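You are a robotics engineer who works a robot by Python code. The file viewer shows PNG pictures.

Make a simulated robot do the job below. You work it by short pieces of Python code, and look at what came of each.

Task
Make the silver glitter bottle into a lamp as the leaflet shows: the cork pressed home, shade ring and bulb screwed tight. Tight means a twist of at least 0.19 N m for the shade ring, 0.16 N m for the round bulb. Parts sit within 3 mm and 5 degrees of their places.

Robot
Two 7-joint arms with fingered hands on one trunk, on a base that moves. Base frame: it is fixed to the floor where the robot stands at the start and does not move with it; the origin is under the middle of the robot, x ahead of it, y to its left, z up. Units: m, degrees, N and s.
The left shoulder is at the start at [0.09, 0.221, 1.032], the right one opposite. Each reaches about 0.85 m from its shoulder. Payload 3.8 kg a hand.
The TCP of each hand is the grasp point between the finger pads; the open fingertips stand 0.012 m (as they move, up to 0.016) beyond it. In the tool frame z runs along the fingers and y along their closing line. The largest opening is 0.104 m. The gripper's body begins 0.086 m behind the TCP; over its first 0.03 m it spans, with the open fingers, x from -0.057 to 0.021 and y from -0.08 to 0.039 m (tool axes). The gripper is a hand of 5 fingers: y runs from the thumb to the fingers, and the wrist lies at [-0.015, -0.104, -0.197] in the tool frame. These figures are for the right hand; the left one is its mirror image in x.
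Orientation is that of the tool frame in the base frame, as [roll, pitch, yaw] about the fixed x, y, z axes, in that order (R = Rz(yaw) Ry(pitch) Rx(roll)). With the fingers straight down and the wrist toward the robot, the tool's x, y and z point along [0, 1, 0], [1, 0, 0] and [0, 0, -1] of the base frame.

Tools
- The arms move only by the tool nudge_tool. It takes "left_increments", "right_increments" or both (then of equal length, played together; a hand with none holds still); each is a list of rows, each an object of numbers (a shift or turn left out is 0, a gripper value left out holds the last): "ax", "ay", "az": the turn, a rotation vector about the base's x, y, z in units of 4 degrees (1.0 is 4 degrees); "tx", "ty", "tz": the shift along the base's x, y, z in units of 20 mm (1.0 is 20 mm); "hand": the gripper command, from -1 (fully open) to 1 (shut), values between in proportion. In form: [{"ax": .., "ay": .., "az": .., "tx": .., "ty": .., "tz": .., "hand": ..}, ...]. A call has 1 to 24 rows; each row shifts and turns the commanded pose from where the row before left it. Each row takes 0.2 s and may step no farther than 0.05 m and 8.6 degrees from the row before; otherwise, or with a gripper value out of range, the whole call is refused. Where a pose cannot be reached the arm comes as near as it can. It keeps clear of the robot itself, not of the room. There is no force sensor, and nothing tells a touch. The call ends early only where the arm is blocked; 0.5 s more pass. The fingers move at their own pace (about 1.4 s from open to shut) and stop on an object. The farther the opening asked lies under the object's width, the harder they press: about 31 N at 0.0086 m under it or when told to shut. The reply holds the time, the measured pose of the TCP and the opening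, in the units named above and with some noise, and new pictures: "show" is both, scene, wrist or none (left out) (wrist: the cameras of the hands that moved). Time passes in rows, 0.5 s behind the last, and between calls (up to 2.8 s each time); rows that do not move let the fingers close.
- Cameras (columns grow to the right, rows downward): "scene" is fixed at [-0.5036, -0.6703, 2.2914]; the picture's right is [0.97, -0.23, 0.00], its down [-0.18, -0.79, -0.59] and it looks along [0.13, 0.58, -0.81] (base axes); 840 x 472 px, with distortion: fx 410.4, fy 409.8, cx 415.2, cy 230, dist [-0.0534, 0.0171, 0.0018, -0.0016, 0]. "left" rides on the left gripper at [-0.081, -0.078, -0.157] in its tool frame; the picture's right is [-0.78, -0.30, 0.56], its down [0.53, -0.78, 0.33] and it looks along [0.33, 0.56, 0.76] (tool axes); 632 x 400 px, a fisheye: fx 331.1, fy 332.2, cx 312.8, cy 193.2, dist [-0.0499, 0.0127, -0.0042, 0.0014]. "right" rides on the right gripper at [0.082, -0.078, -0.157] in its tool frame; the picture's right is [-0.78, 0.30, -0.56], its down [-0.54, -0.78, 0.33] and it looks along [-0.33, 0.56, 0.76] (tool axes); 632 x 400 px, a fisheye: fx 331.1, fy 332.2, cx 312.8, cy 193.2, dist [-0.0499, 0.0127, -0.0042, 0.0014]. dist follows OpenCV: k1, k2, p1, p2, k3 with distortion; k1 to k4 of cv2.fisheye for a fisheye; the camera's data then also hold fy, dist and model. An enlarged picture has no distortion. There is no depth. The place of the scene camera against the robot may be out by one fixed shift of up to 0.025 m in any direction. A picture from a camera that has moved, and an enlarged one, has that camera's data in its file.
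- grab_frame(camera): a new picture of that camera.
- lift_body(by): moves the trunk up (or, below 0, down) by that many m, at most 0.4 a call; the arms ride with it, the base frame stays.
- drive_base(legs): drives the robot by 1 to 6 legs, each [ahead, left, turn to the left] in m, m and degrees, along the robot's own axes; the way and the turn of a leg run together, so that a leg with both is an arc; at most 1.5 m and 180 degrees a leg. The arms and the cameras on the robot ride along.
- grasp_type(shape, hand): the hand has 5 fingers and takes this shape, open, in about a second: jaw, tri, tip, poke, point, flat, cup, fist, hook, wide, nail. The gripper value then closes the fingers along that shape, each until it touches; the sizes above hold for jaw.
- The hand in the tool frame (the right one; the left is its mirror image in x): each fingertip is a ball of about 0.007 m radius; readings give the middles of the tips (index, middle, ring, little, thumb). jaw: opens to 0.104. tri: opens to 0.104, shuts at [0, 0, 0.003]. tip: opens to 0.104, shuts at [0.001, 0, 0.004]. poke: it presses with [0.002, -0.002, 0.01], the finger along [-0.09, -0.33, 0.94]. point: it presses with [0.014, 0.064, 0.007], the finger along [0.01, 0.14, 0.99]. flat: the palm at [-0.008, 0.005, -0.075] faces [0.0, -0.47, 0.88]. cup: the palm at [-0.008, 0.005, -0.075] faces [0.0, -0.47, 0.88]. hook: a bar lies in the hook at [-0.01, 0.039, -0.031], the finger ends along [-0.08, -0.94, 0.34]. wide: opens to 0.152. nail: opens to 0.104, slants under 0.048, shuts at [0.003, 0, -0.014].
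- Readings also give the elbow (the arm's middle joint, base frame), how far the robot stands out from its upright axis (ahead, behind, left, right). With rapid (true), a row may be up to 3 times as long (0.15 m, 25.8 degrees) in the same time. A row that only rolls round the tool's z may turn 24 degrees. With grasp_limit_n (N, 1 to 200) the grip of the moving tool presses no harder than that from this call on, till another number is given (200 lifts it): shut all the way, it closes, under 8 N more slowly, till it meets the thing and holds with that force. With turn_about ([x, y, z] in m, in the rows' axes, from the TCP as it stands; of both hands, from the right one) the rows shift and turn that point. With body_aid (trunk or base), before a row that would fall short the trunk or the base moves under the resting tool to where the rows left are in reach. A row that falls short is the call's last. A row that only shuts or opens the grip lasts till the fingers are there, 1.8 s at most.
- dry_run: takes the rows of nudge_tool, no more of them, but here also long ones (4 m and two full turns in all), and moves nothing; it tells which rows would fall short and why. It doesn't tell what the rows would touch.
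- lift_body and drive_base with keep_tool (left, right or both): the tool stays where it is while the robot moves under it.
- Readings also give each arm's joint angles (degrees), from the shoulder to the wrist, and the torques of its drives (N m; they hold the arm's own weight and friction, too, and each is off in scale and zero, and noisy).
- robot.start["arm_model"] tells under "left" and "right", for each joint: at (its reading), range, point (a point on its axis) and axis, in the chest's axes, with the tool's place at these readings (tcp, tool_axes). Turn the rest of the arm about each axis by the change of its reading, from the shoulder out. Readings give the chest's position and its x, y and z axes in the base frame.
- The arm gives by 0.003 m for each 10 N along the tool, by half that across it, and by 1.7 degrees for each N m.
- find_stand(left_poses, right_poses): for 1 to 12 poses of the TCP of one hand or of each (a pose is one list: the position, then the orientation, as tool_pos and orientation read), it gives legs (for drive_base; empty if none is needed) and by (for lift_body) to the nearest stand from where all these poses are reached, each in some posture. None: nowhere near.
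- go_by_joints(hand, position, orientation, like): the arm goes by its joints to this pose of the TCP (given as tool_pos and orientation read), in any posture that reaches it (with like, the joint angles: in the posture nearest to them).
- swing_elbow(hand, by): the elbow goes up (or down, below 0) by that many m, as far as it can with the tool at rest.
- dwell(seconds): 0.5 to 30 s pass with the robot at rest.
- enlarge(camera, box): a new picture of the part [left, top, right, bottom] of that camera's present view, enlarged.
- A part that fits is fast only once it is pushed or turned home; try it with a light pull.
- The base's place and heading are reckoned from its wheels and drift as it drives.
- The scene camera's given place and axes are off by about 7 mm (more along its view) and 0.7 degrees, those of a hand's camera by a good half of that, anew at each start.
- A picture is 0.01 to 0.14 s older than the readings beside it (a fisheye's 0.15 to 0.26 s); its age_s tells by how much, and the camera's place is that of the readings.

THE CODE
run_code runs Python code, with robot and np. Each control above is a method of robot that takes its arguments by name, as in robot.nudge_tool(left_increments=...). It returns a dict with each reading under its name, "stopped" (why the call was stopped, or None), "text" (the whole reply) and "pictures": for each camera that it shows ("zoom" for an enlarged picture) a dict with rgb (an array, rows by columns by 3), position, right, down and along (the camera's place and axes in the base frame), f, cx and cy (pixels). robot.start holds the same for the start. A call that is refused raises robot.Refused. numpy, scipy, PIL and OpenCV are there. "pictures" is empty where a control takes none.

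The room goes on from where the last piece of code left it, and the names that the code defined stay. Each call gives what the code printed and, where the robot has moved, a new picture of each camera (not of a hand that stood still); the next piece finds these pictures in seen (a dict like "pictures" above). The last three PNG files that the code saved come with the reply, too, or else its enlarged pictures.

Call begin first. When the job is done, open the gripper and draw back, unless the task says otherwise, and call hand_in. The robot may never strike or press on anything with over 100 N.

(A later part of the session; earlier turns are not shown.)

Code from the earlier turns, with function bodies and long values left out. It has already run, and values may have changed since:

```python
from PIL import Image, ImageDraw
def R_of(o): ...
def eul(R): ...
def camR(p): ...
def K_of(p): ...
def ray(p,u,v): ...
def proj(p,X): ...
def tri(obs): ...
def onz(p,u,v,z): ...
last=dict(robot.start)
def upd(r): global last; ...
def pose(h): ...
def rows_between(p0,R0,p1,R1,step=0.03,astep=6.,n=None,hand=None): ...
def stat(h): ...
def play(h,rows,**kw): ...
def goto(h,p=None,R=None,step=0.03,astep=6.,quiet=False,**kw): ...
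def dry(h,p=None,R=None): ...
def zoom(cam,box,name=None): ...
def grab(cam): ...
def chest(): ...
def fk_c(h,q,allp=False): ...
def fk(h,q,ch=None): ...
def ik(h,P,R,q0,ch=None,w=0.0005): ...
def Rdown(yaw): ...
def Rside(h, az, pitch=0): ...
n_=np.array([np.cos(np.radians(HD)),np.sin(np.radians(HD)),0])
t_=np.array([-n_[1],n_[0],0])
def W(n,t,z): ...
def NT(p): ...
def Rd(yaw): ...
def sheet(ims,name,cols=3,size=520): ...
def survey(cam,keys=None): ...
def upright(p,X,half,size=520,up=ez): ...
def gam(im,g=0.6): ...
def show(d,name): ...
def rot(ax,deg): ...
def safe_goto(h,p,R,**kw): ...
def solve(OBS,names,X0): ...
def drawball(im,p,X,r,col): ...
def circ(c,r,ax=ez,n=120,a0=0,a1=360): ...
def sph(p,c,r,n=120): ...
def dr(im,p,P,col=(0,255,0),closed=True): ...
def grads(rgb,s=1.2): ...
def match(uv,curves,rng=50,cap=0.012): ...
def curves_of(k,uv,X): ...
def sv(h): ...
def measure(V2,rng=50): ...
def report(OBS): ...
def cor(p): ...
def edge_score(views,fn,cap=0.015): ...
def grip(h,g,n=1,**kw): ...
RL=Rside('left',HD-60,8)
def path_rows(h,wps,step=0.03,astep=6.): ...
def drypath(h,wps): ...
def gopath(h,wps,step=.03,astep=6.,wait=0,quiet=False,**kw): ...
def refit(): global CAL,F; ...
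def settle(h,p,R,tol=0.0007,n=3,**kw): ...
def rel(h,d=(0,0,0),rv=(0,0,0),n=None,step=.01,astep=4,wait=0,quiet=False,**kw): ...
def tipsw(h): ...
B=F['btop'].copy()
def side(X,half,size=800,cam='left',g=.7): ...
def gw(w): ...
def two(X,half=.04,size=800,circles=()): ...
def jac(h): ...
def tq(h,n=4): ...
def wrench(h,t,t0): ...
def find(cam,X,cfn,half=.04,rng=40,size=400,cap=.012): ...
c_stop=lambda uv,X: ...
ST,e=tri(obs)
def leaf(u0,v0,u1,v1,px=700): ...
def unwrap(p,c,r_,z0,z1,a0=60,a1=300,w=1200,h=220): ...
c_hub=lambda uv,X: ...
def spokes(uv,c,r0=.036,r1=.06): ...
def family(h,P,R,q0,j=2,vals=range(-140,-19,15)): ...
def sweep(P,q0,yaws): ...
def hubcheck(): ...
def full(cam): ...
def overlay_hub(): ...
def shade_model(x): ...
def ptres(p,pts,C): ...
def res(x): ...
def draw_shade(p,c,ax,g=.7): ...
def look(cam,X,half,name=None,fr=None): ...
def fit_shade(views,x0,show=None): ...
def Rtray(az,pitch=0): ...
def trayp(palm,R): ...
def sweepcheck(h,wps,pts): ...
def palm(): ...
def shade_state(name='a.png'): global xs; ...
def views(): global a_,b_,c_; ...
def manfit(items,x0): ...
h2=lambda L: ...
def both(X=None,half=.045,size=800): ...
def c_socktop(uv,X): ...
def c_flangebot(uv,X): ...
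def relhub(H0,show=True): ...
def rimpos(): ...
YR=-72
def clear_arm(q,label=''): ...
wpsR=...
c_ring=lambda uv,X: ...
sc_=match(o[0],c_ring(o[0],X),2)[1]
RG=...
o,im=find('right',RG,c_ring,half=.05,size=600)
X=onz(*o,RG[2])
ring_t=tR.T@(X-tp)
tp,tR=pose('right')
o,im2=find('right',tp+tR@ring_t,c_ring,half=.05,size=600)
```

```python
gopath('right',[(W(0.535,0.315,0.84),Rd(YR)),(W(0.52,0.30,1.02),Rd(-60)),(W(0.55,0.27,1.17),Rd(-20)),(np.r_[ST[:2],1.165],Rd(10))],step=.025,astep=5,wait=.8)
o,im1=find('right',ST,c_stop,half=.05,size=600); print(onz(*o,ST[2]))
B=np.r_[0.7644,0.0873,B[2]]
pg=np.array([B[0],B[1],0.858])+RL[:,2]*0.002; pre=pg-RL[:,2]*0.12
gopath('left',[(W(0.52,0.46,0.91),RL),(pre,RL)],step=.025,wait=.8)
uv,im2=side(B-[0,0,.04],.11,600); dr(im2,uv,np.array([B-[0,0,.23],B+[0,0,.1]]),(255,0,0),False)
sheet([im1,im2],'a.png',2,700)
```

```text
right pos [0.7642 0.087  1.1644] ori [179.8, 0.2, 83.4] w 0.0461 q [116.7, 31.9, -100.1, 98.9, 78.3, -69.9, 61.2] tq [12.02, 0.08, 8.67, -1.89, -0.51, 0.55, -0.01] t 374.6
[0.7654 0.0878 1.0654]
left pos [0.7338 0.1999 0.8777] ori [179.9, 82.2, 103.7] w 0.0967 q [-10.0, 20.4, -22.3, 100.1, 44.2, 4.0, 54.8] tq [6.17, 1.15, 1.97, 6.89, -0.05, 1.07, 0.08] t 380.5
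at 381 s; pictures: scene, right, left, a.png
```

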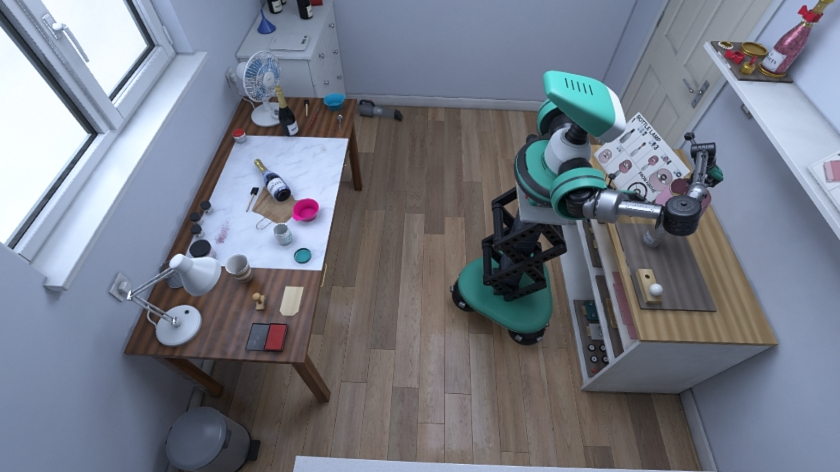

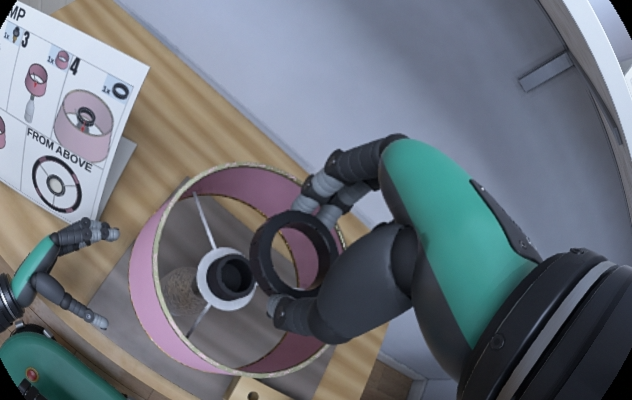

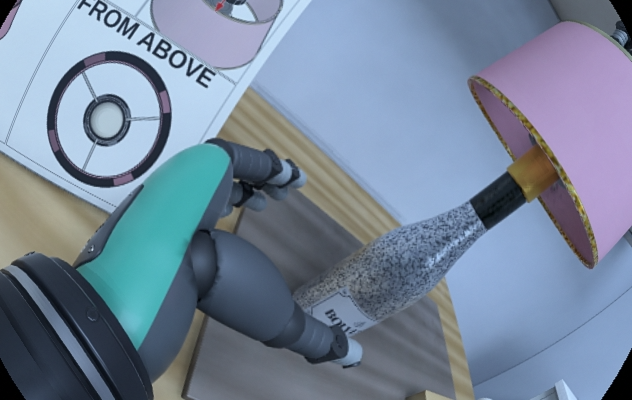

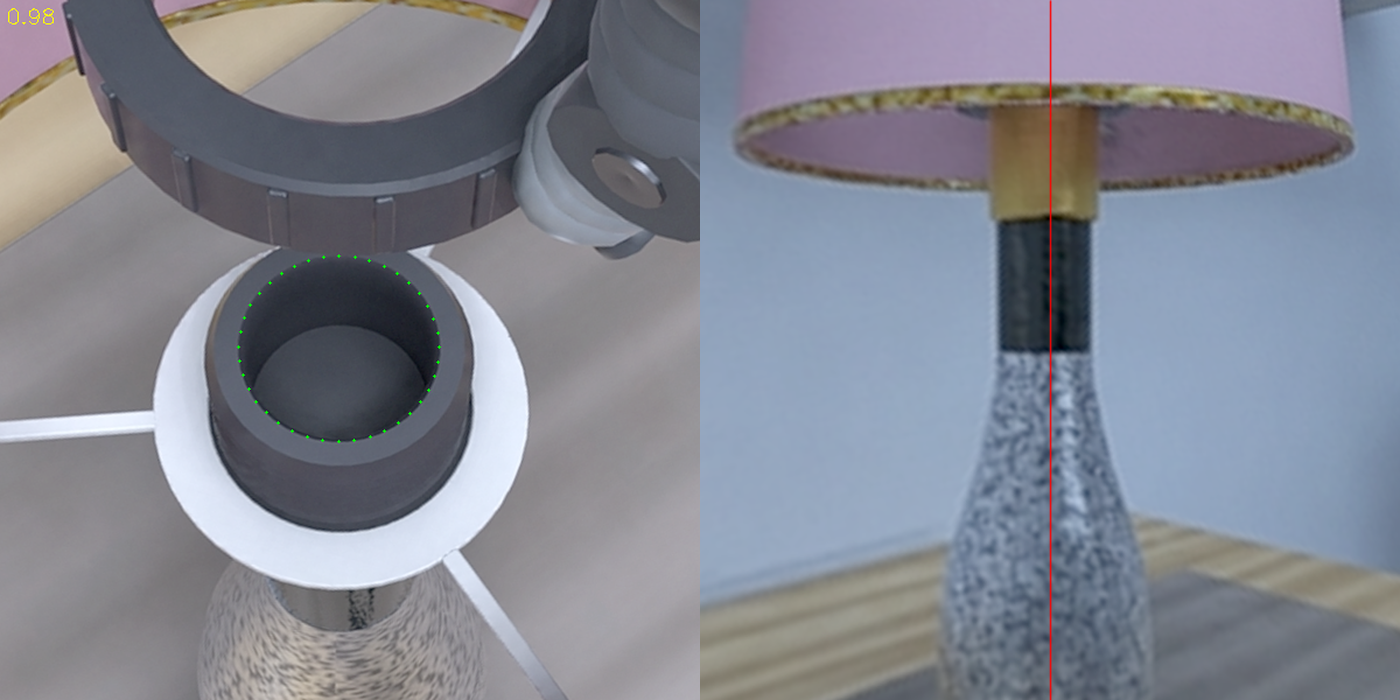

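```python
pg=pg+np.array([.0005,.0004,0])
gopath('left',[(pg-RL[:,2]*0.03,RL)],step=.015,quiet=True); settle('left',pg,RL)
grip('left',gw(0.078),grasp_limit_n=4)
grip('left',gw(0.055),grasp_limit_n=4,n=3)
grip('left',1,grasp_limit_n=24,n=3); upd(robot.dwell(seconds=.8)); stat('left'); print(last['left_fingertips'])
obs=[];ims=[]
for yaw in(10,70,-50):
    gopath('right',[(np.r_[ST[:2],1.165],Rd(yaw))],wait=.9)
    o,im=find('right',ST,c_stop,half=.04,size=500); obs.append(o); ims.append(im); print(onz(*o,ST[2]))
print(tri(obs)); sheet(ims,'a.png',3,500)
```

```text
left pos [0.7652 0.0844 0.8576] ori [180.0, 82.2, 103.8] w 0.0967 q [3.9, 2.4, -26.3, 79.7, 39.5, 5.2, 48.8] tq [8.34, -4.02, 0.19, 6.87, -0.2, 1.08, 0.05] t 388.3
left pos [0.7656 0.0843 0.8575] ori [178.8, 82.0, 102.4] w 0.0566 q [4.1, 2.6, -26.5, 79.6, 39.6, 5.2, 49.0] tq [8.19, -4.42, 0.32, 7.09, -0.1, 0.91, 0.12] t 392.7
[[-0.0059, 0.0362, 0.004], [0.0118, 0.0372, 0.0043], [0.0275, 0.0387, 0.0001], [0.0431, 0.0359, -0.0124], [-0.0013, -0.0379, 0.0033]]
right pos [0.7611 0.087  1.1663] ori [-179.7, -0.4, 83.4] w 0.0463 q [116.7, 32.3, -99.7, 99.1, 79.0, -70.1, 61.0] tq [11.84, -0.65, 8.46, -1.95, -0.52, 0.55, -0.04] t 394.1
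[0.7647 0.0882 1.0654]
right pos [0.7635 0.0868 1.1665] ori [179.8, 0.2, 143.5] w 0.0463 q [102.4, 34.4, -85.4, 83.1, 109.8, -66.1, -21.9] tq [13.07, 0.07, 9.04, -0.2, 0.26, 1.0, 0.02] t 397.7
[0.7645 0.088  1.0654]
right pos [0.7622 0.0874 1.1635] ori [179.9, 0.1, 23.9] w 0.0462 q [119.0, 11.0, -105.1, 80.7, 83.3, -101.0, 112.8] tq [12.37, 1.75, 6.93, -2.47, -0.59, -0.38, -0.03] t 402.9
[0.7631 0.0887 1.0654]
(array([0.7639, 0.0886, 1.0666]), [0.0005, 0.0007, 0.0009])
at 403 s; pictures: scene, right, left, a.png
```

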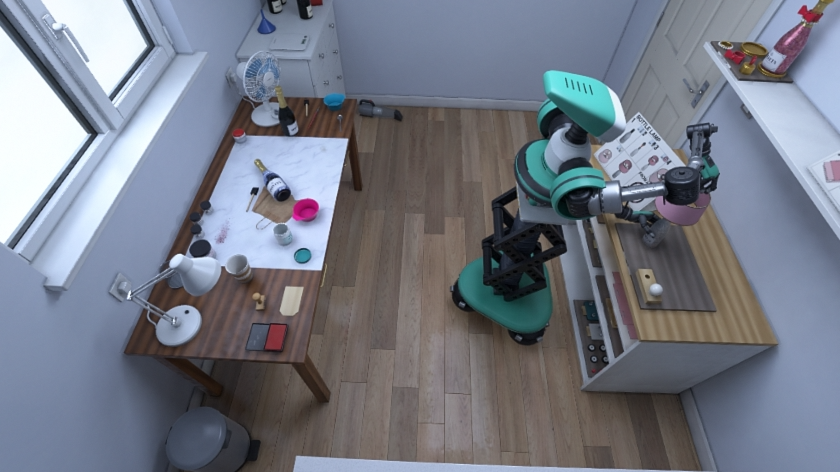

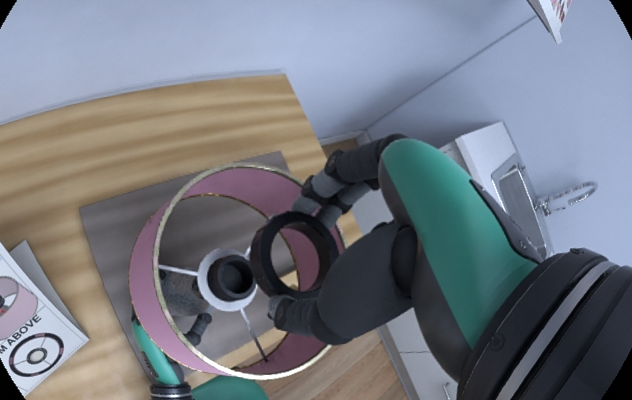

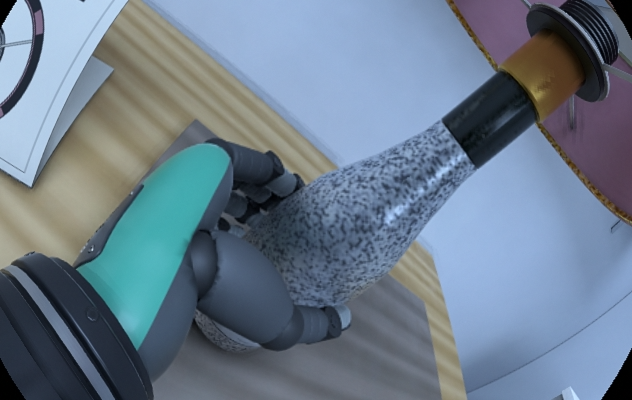

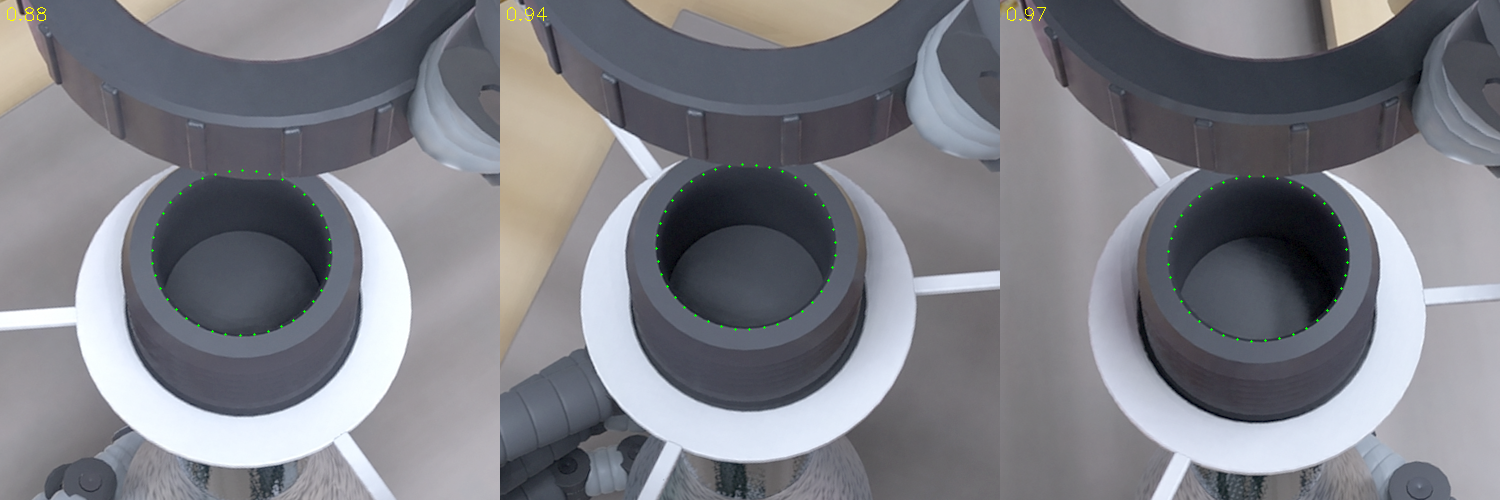

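```python
ST=np.array([0.7641,0.0883,1.0658])
print(drypath('right',[(np.r_[ST[:2],1.165],Rd(30)),(np.r_[ST[:2],1.14],Rd(100)),(np.r_[ST[:2],1.05],Rd(100)),(None,Rd(20)),(None,Rd(-75))]))
gopath('right',[(np.r_[ST[:2],1.16],Rd(30)),(np.r_[ST[:2],1.14],Rd(100))],astep=7)
settle('right',np.r_[ST[:2],1.10],Rd(100),n=1)
rel('right',[0,0,-.017],step=.005,wait=.8)
uvs=both(ST+[0,0,.003])
```

```text
every row is in reach
right fingertips at the last pose, as now bent (base frame): [[0.774, 0.058, 1.046], [0.757, 0.058, 1.046], [0.741, 0.092, 1.116], [0.729, 0.094, 1.121], [0.766, 0.121, 1.047]]
right pos [0.7662 0.0874 1.1404] ori [179.9, 0.0, 173.7] w 0.0462 q [97.5, 24.9, -82.1, 64.7, 121.6, -81.5, -59.4] tq [13.94, -0.6, 7.88, 0.41, 0.52, 0.53, 0.02] t 407.8
right pos [0.7636 0.0892 1.0979] ori [179.9, 0.0, 173.5] w 0.0462 q [93.3, 26.5, -82.5, 68.3, 119.2, -77.8, -59.7] tq [13.39, -0.33, 8.21, 0.55, 0.56, 0.55, -0.06] t 408.9
right pos [0.7642 0.0897 1.0815] ori [179.9, 0.0, 173.5] w 0.0459 q [91.6, 26.4, -82.7, 68.1, 118.3, -76.6, -60.6] tq [13.72, 0.14, 8.31, 0.78, 0.52, 0.5, 0.01] t 410.9
at 411 s; pictures: scene, right, a.png
```

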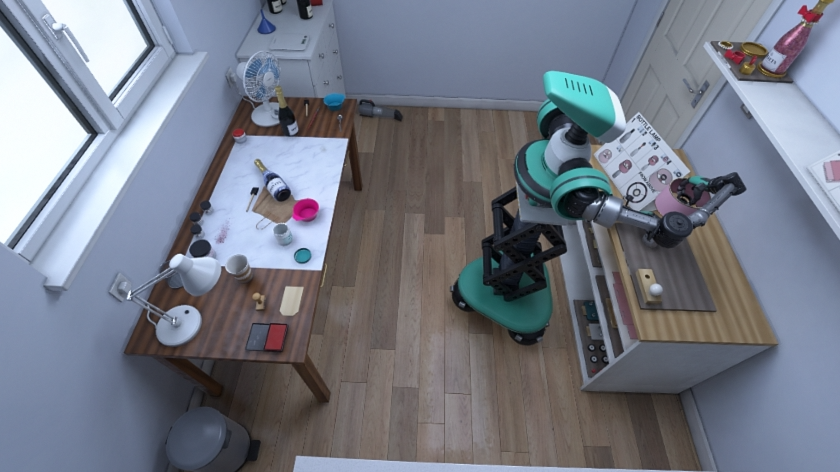

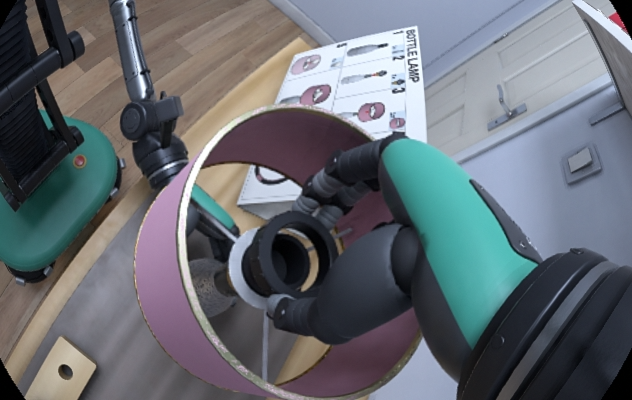

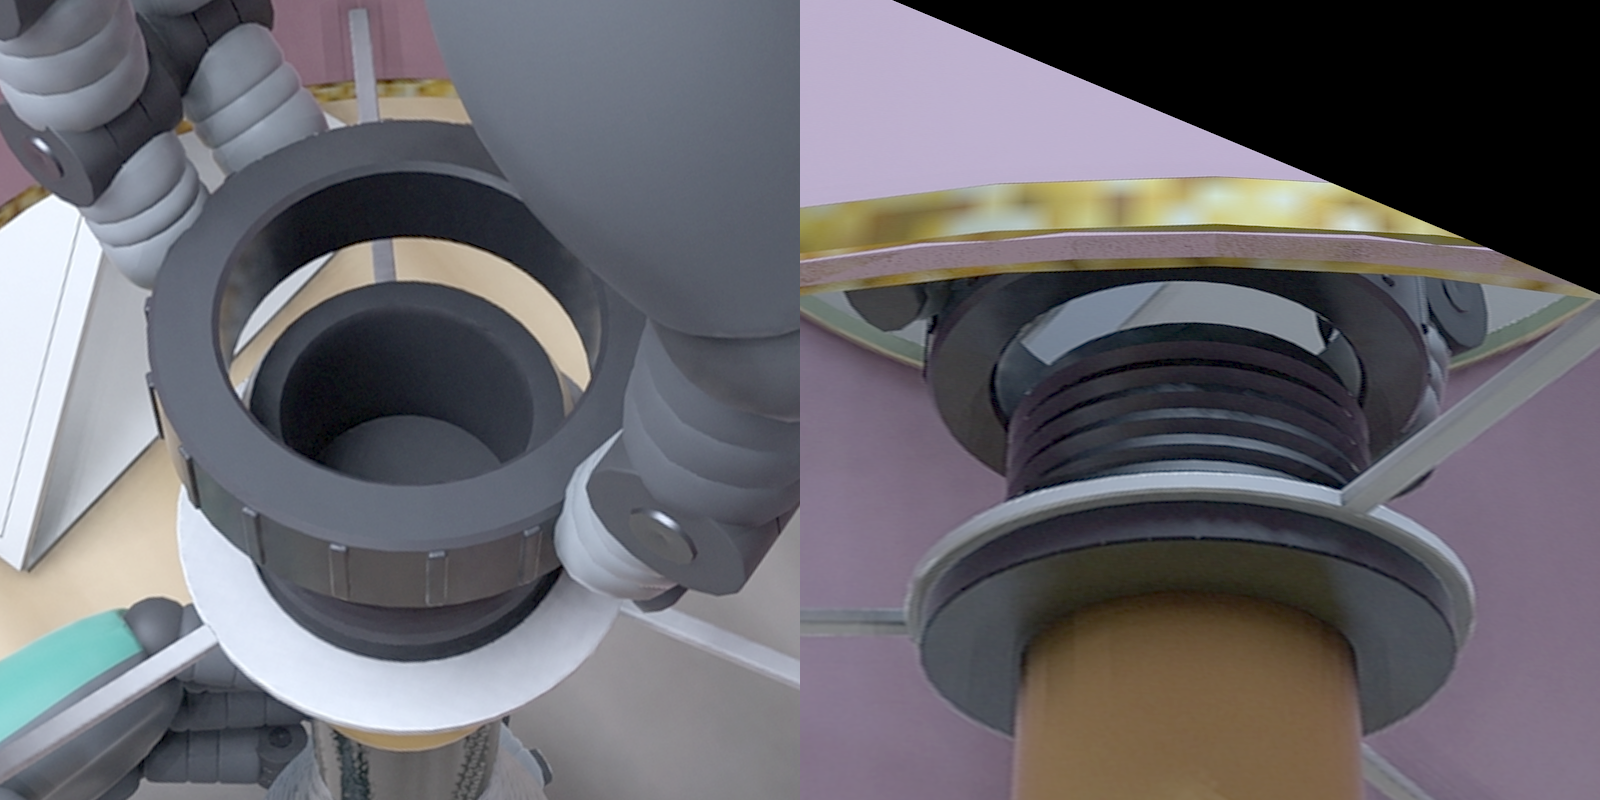

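```python
rel('right',uvs[1]['right']*.0006-uvs[0]['right']*.0002+[0,0,-.002],n=1,quiet=True)
T0=tq('right',4); z0=pose('right')[0][2]; cz=0
for i in range(8):
    rel('right',[0,0,-.0015],n=1,quiet=True); cz-=.0015
    t=tq('right',2); w_=wrench('right',t,T0); print(round(cz,4),pose('right')[0],round(pose('right')[0][2]-z0,4),w_,last['right_width'])
    if w_[2]>2.5: break
uvs=both(ST)
```

```text
-0.0015 [0.7633 0.0891 1.0793] 0.0 [-0.229   0.2073 -0.0729 -0.0052 -0.0674 -0.0385] 0.0457
-0.003 [0.7626 0.0902 1.0777] -0.0016 [ 0.9669  0.5074 -0.0731 -0.0533  0.1729  0.0868] 0.0453
-0.0045 [0.7632 0.089  1.0755] -0.0038 [-0.9427 -0.     -0.0031 -0.0094 -0.2092 -0.1485] 0.0453
-0.006 [0.7636 0.0889 1.075 ] -0.0043 [ 0.0462  0.0805 -0.279   0.0056  0.0012 -0.0082] 0.0453
-0.0075 [0.7624 0.0891 1.0732] -0.0061 [-0.2294  0.609   0.1729 -0.1499 -0.0529 -0.0651] 0.0453
-0.009 [0.7632 0.0897 1.0727] -0.0066 [ 0.0607 -0.0074 -0.3345  0.0259  0.0042 -0.0394] 0.0453
-0.0105 [0.7651 0.0906 1.0711] -0.0082 [ 1.4753  0.6378 -0.0295 -0.0894  0.2948  0.1565] 0.0453
-0.012 [0.7646 0.0894 1.0696] -0.0097 [-0.2431  0.5694  0.206  -0.0931 -0.0575 -0.0025] 0.0453
at 425 s; pictures: scene, right, a.png
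```

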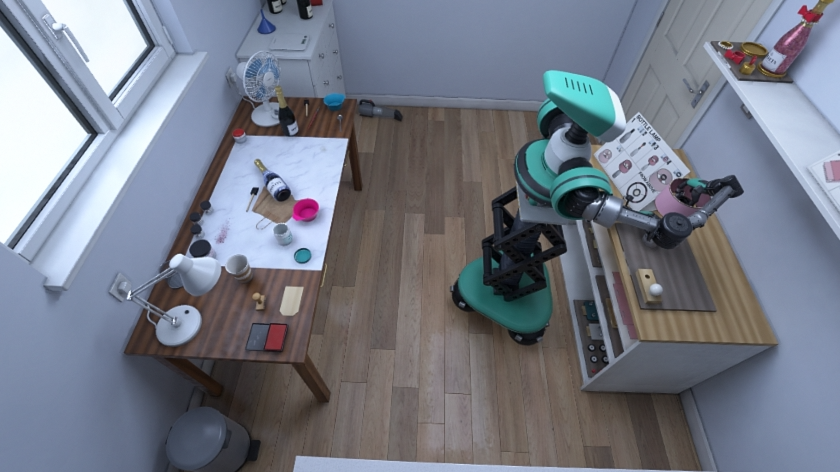

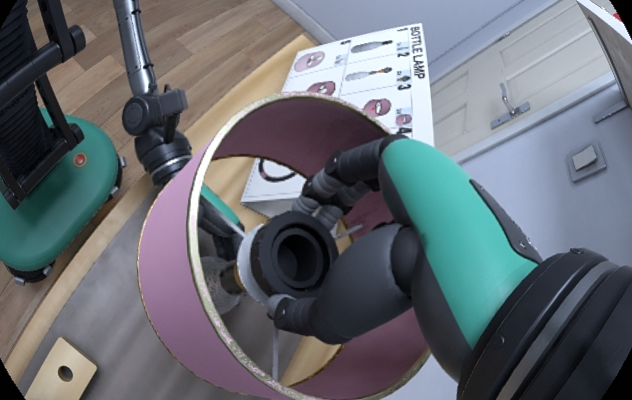

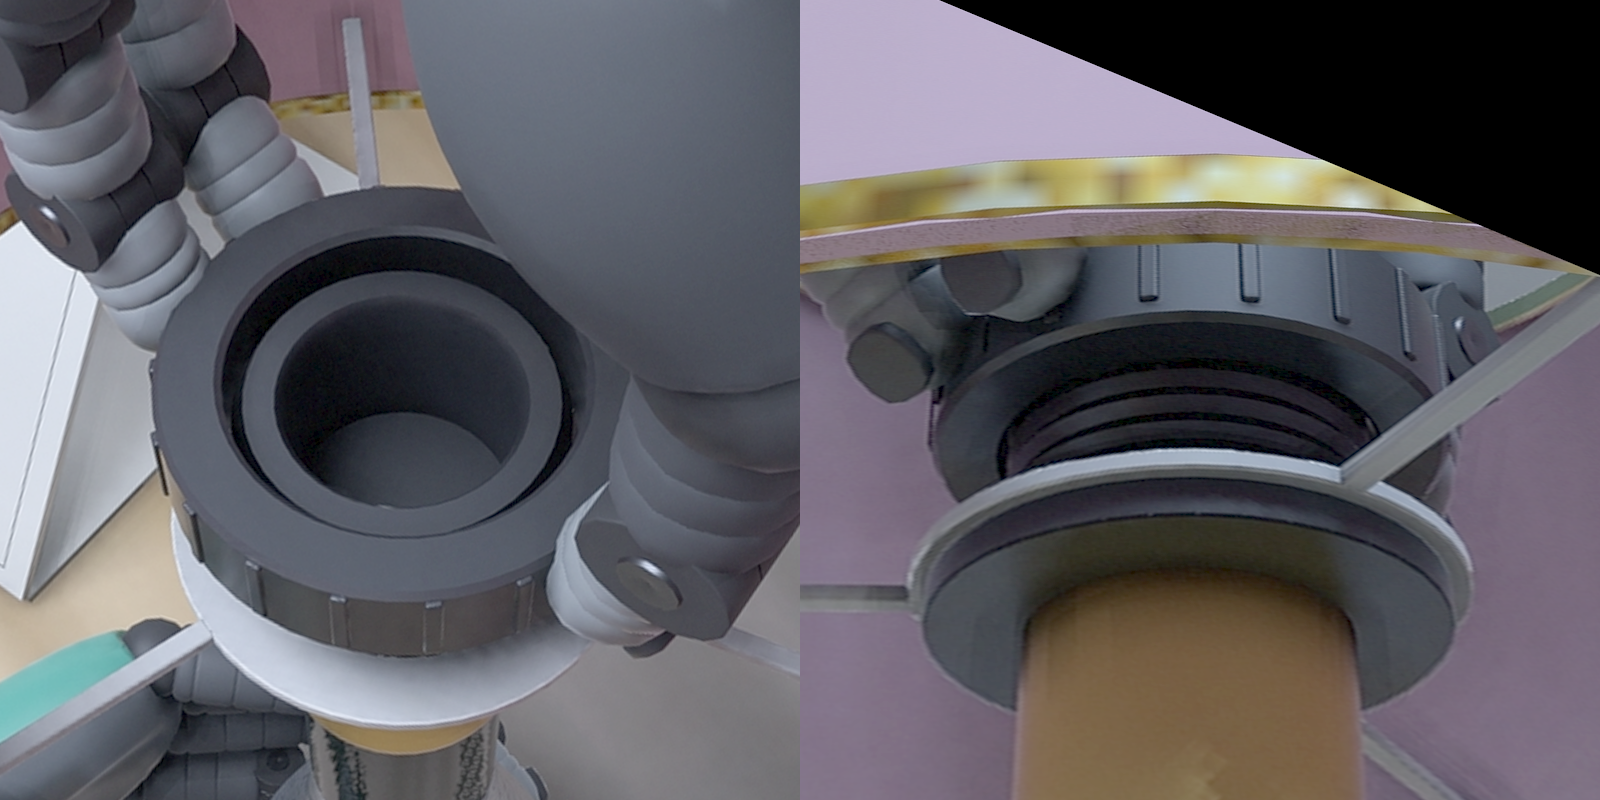

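```python
for i in range(10):
    rel('right',[0,0,-.0015],n=1,quiet=True); cz-=.0015
    t=tq('right',2); w_=wrench('right',t,T0); print(round(cz,4),pose('right')[0],round(pose('right')[0][2]-z0,4),w_,last['right_width'])
    if w_[2]>2.0: break
uvs=both(ST-[0,0,.008])
```

```text
-0.0135 [0.7638 0.0883 1.0676] -0.0117 [ 0.0964  0.3088 -0.1194 -0.0347 -0.0105 -0.0035] 0.0453
-0.015 [0.7632 0.0895 1.065 ] -0.0143 [ 0.0553  0.3736 -0.3245  0.0278 -0.0221 -0.0134] 0.0453
-0.0165 [0.7625 0.0882 1.064 ] -0.0153 [ 1.1303  2.6251 -1.027  -0.0977  0.2292  0.0807] 0.0453
-0.018 [0.7635 0.0897 1.0645] -0.0148 [0.8174 1.6754 0.6929 0.0869 0.2234 0.0979] 0.0453
-0.0195 [0.7631 0.0897 1.0635] -0.0158 [-0.2146  1.6102  2.3991  0.0004 -0.0369 -0.0086] 0.0457
at 433 s; pictures: scene, right, a.png
```

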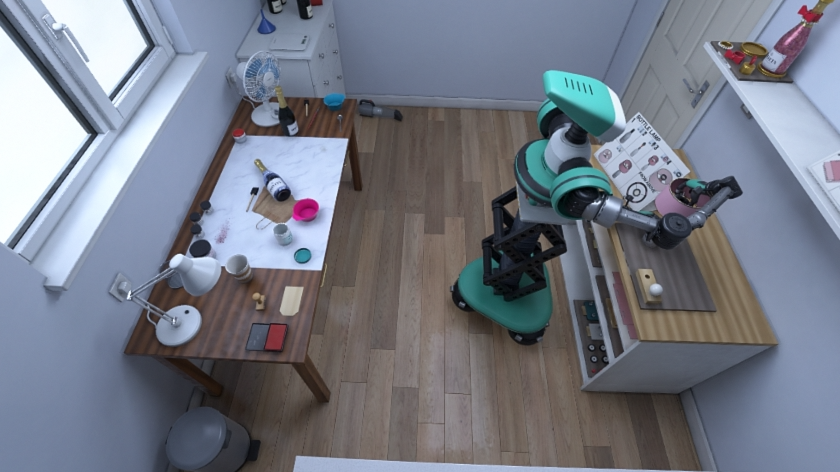

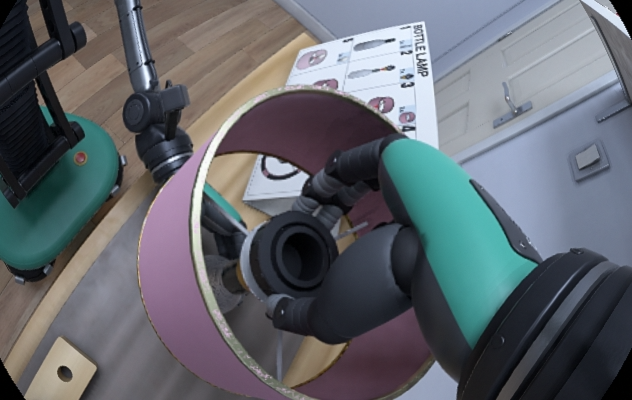

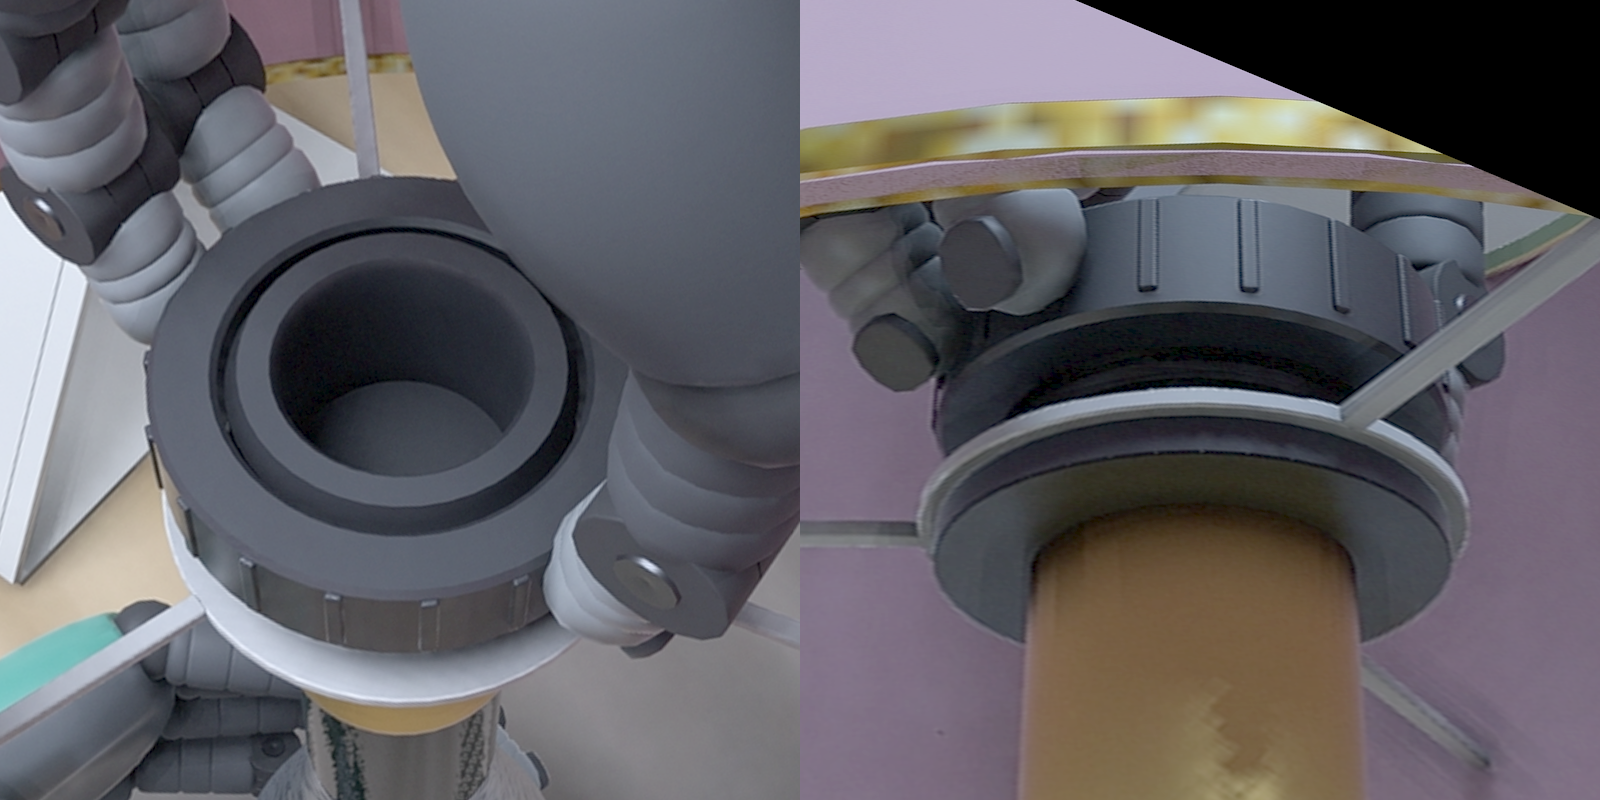

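```python
LOG=[]
def yawR(): R=pose('right')[1]; return (np.degrees(np.arctan2(R[:,1]@t_,R[:,1]@n_)))
def sample(tag,n=2):
    TR=[last['right_joint torques']];TL=[last['left_joint torques']];P=[pose('right')[0]];Y=[yawR()]
    for i in range(n):
        upd(robot.dwell(seconds=.5)); TR.append(last['right_joint torques']);TL.append(last['left_joint torques']);P.append(pose('right')[0]);Y.append(yawR())
    s=dict(tag=tag,yaw=np.mean(Y[1:]),p=np.mean(P[1:],0),tR=np.mean(TR,0),tL=np.mean(TL,0),q=np.array(last['right_joint angles']),w=last['right_width'],Lori=pose('left')[1]); LOG.append(s); return s
def turn(deg,dz=0,astep=5,**kw):
    n=int(np.ceil(abs(deg)/astep)); return play('right',[dict(az=deg/n/4,tz=dz/n/.02)]*n,**kw)
grip('right',gw(.039),grasp_limit_n=8)
s=sample('s1'); TL0=s['tL']; print(round(s['yaw'],1),s['p'],s['tR'],s['tL'])
for i in range(8):
    turn(-21,-.00025); s=sample('s1'); print(round(s['yaw'],1),s['p'],s['tR'],s['w'],'L',wrench('left',s['tL'],TL0))
uvs=both(ST-[0,0,.008])
```

```text
99.9 [0.7631 0.0896 1.0634] [12.9533  0.6433  6.8133  0.42    0.04    0.31   -0.0967] [ 9.48   -3.48    0.5967  7.42   -0.0067  1.1867  0.1833]
78.7 [0.7647 0.09   1.0619] [11.5    -0.19    6.8467  0.1167 -0.0067  0.3233 -0.0767] 0.0483 L [-0.1801  0.6309  0.2435 -0.0596 -0.1116 -0.0984]
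58.0 [0.7648 0.0895 1.0617] [10.9933  0.1933  7.1633  0.1433  0.0667  0.1533 -0.0233] 0.048 L [-1.1325  0.647   0.7322 -0.0243 -0.0892 -0.194 ]
37.1 [0.7628 0.0892 1.0641] [10.3933 -0.1133  6.3467 -0.91   -0.3233 -0.12   -0.1367] 0.0482 L [-1.8394  1.0178  1.409   0.0811  0.0162 -0.1548]
15.9 [0.7645 0.0895 1.0619] [ 9.7833  0.3667  5.94   -0.54   -0.0933 -0.4967 -0.0967] 0.0481 L [-1.0634 -0.1921  0.5085 -0.058  -0.0884 -0.0893]
-5.1 [0.7641 0.0882 1.0616] [ 9.3467  0.25    5.1033 -0.63   -0.0167 -0.68   -0.1667] 0.0482 L [ 0.0946 -1.6663 -0.7792 -0.1262 -0.1511  0.0597]
-26.1 [0.7639 0.0889 1.0613] [ 9.5867 -0.34    5.37   -0.2933 -0.0133 -0.11   -0.02  ] 0.0482 L [ 0.7436  0.0655  0.6271 -0.0473 -0.2223 -0.0655]
-47.3 [0.7639 0.0892 1.0603] [ 9.8067  0.0167  5.56   -0.4567  0.09   -0.19   -0.0667] 0.0483 L [ 0.435   0.0595 -0.3157 -0.1046 -0.2474  0.1222]
-68.2 [0.763  0.0893 1.0599] [ 9.6867 -0.6733  5.0333  0.0467  0.34   -0.16   -0.09  ] 0.0488 L [-0.5071  1.5306 -0.0011 -0.1837 -0.2567 -0.18  ]
at 454 s; pictures: scene, right, a.png
```

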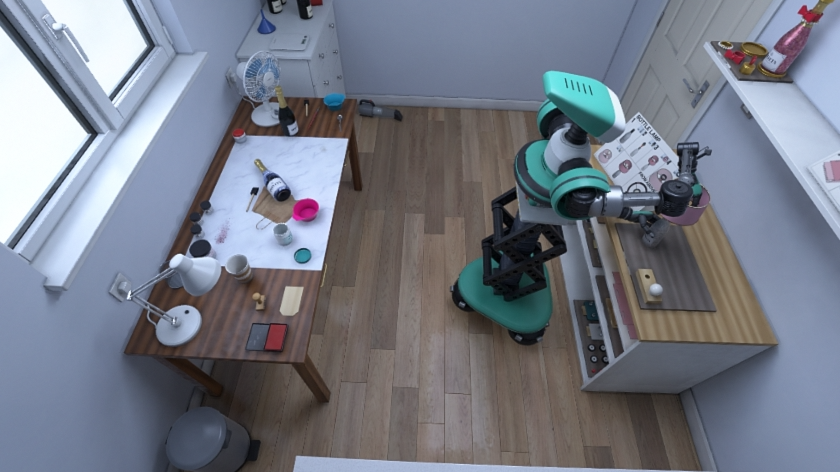

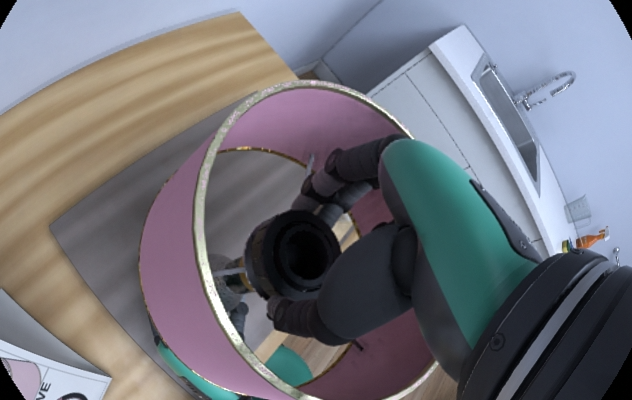

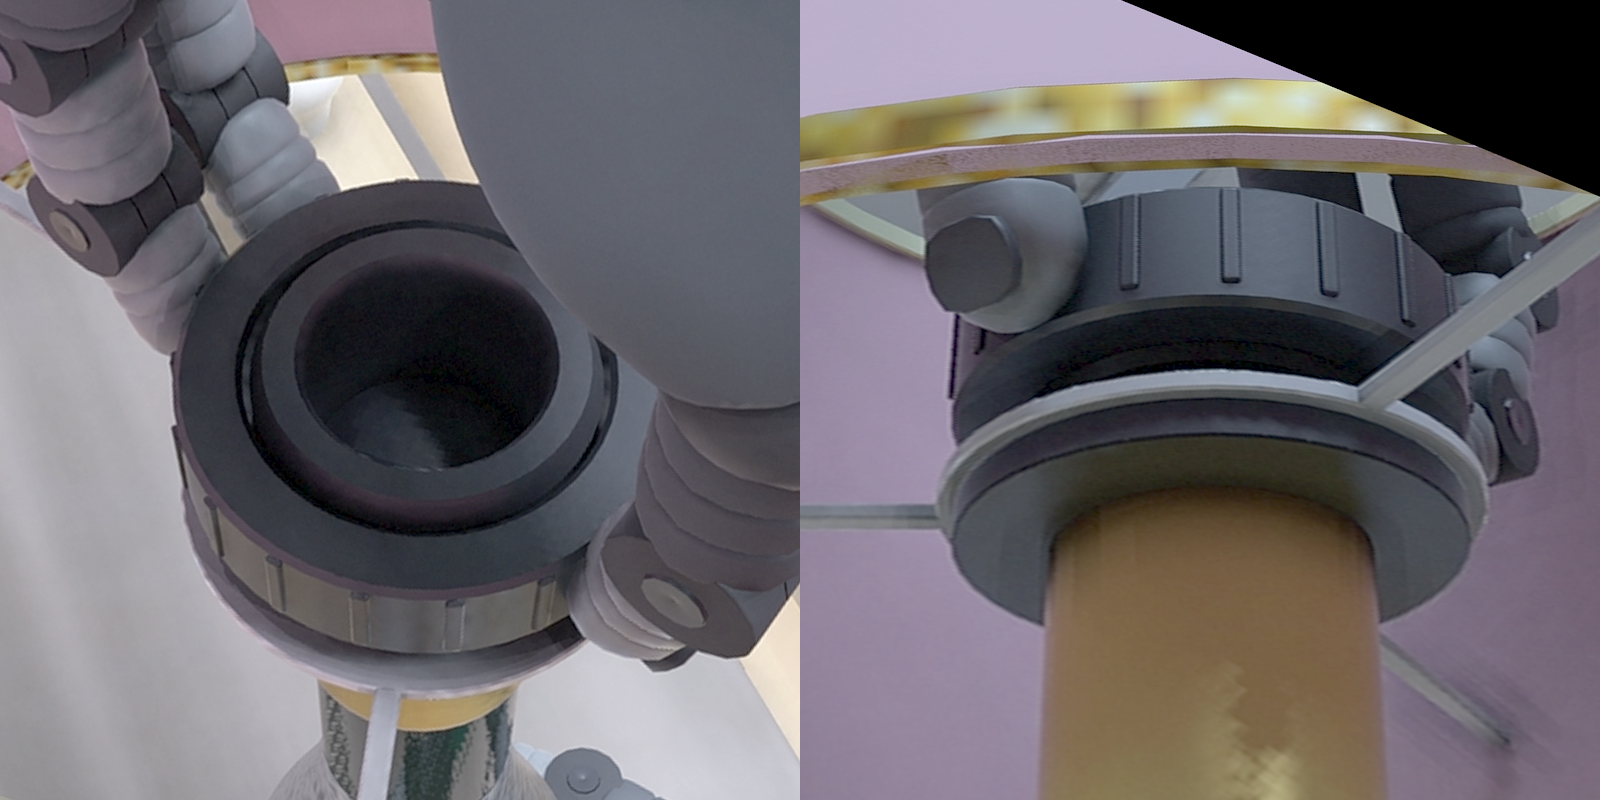

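```python
def gapview(size=700):
    uv,im=side(ST-[0,0,.02],.04,size,g=.55); return im
def stroke(ztop,tag,force=8,deg=168,y0=100,dz=-.0013,parts=2,wopen=.064,wshut=.039,cfn=None,zoff=.001):
    grip('right',gw(wopen),n=1)
    tp=pose('right')[0]; rel('right',[0,0,ztop+zoff+.005-tp[2]],n=2,quiet=True)
    turn(y0-yawR(),astep=8); upd(robot.dwell(seconds=.7))
    o,im=find('right',ST,c_stop,half=.045,size=500); X=onz(*o,ST[2]); sc_=match(o[0],c_stop(o[0],X),2)[1]
    tp,tR=pose('right'); print(tag,'socket',X,round(sc_,2),'tcp',tp)
    if sc_<.6 or np.linalg.norm(X-ST)>.005: print('CHECK'); return None
    X=(X+ST)/2; e=X-tp
    rel('right',[e[0]*.8,e[1]*.8,ztop+zoff-tp[2]],n=2,quiet=True)
    grip('right',gw(wshut),grasp_limit_n=force,n=2); upd(robot.dwell(seconds=.5))
    ia=side(ST-[0,0,.008],.04,500,'right',.55)[1]
    s=sample(tag,1); print('  ',round(s['yaw'],1),s['p'],s['tR'],s['w'])
    for i in range(parts):
        r=turn(-deg/parts,dz/parts); s=sample(tag,1); print('  ',round(s['yaw'],1),s['p'],s['tR'],s['w'])
        if r['stopped']: break
    ib=side(ST-[0,0,.008],.04,500,'right',.55)[1]
    return [ia,ib,gapview(500)]
g0=gapview(500)
ims=stroke(1.0608,'s2')
sheet([g0]+ims,'a.png',4,480)
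```

```text
s2 socket [0.7623 0.0892 1.0658] 0.92 tcp [0.7626 0.0892 1.0668]
   99.9 [0.7631 0.0882 1.061 ] [13.795 -0.16   8.475  0.925  0.535  0.495 -0.025] 0.0481
   16.3 [0.7633 0.0884 1.0607] [12.985 -0.67   9.95  -0.955 -0.68   0.67   0.01 ] 0.0481
   -68.0 [0.7636 0.0903 1.0612] [14.075  1.12   7.535 -1.13  -0.765 -0.675  0.08 ] 0.0486
at 474 s; pictures: scene, a.png
```

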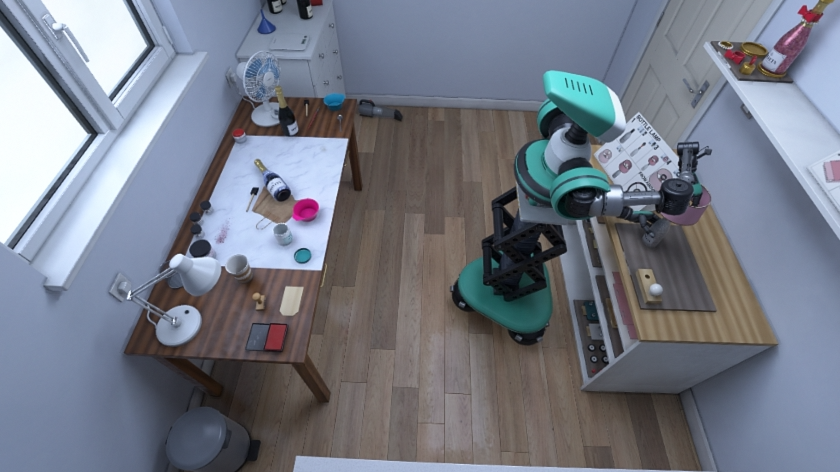

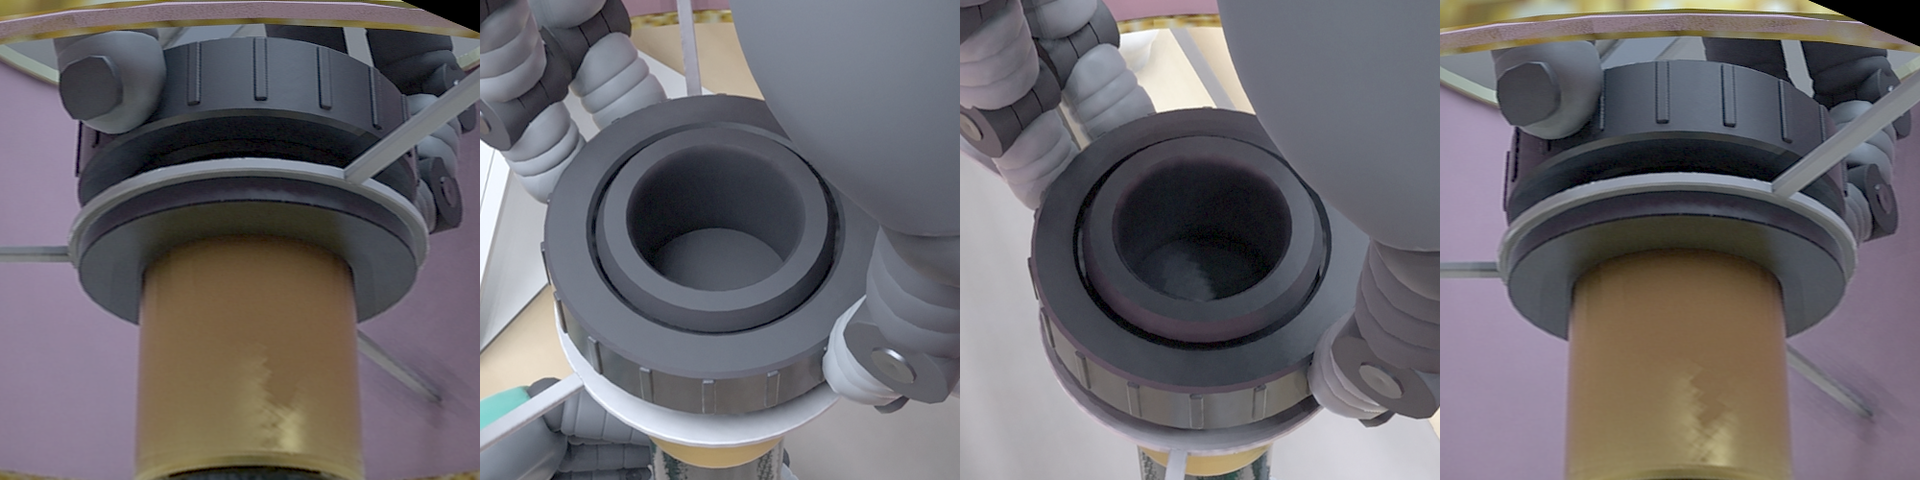

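```python
allims=[]; zt=1.0593
for k in(3,4,5):
    ims=stroke(zt,f's{k}',dz=-.0016); zt-=.0014
    if ims is None: break
    allims+=ims
sheet(allims,'a.png',3,500)
```

```text
s3 socket [0.7624 0.0901 1.0658] 0.91 tcp [0.7627 0.0895 1.0659]
   99.9 [0.7647 0.0879 1.0591] [13.925  0.165  8.405  1.015  0.57   0.575 -0.065] 0.0491
   16.2 [0.7647 0.0879 1.0598] [13.72   0.585 10.56  -1.515 -0.815  0.785  0.035] 0.0486
   -67.9 [0.765  0.0883 1.0597] [15.96   2.205  8.175 -1.78  -1.215 -1.295  0.135] 0.0492
s4 socket [0.7623 0.0901 1.0658] 0.9 tcp [0.7638 0.0883 1.0634]
   99.9 [0.7638 0.0885 1.0576] [14.155 -0.705  8.58   0.79   0.67   0.56   0.025] 0.0488
   16.3 [0.7627 0.0879 1.0579] [12.505 -0.56   8.97  -1.46  -0.58   0.71   0.075] 0.0478
   -67.9 [0.7637 0.0886 1.0575] [14.06   1.795  7.06  -1.92  -0.815 -0.955  0.1  ] 0.048
s5 socket [0.763  0.0902 1.0658] 0.91 tcp [0.7654 0.0903 1.0635]
   99.9 [0.7621 0.0879 1.055 ] [14.095  0.99   8.43   0.285  0.445  0.255 -0.035] 0.0486
   16.4 [0.761  0.0877 1.0551] [13.505  1.015 10.265 -1.93  -0.795  0.475 -0.02 ] 0.0482
   -67.9 [0.7612 0.0861 1.056 ] [13.84   1.91   6.41  -1.665 -0.625 -1.595 -0.01 ] 0.0473
at 535 s; pictures: scene, right, a.png
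```

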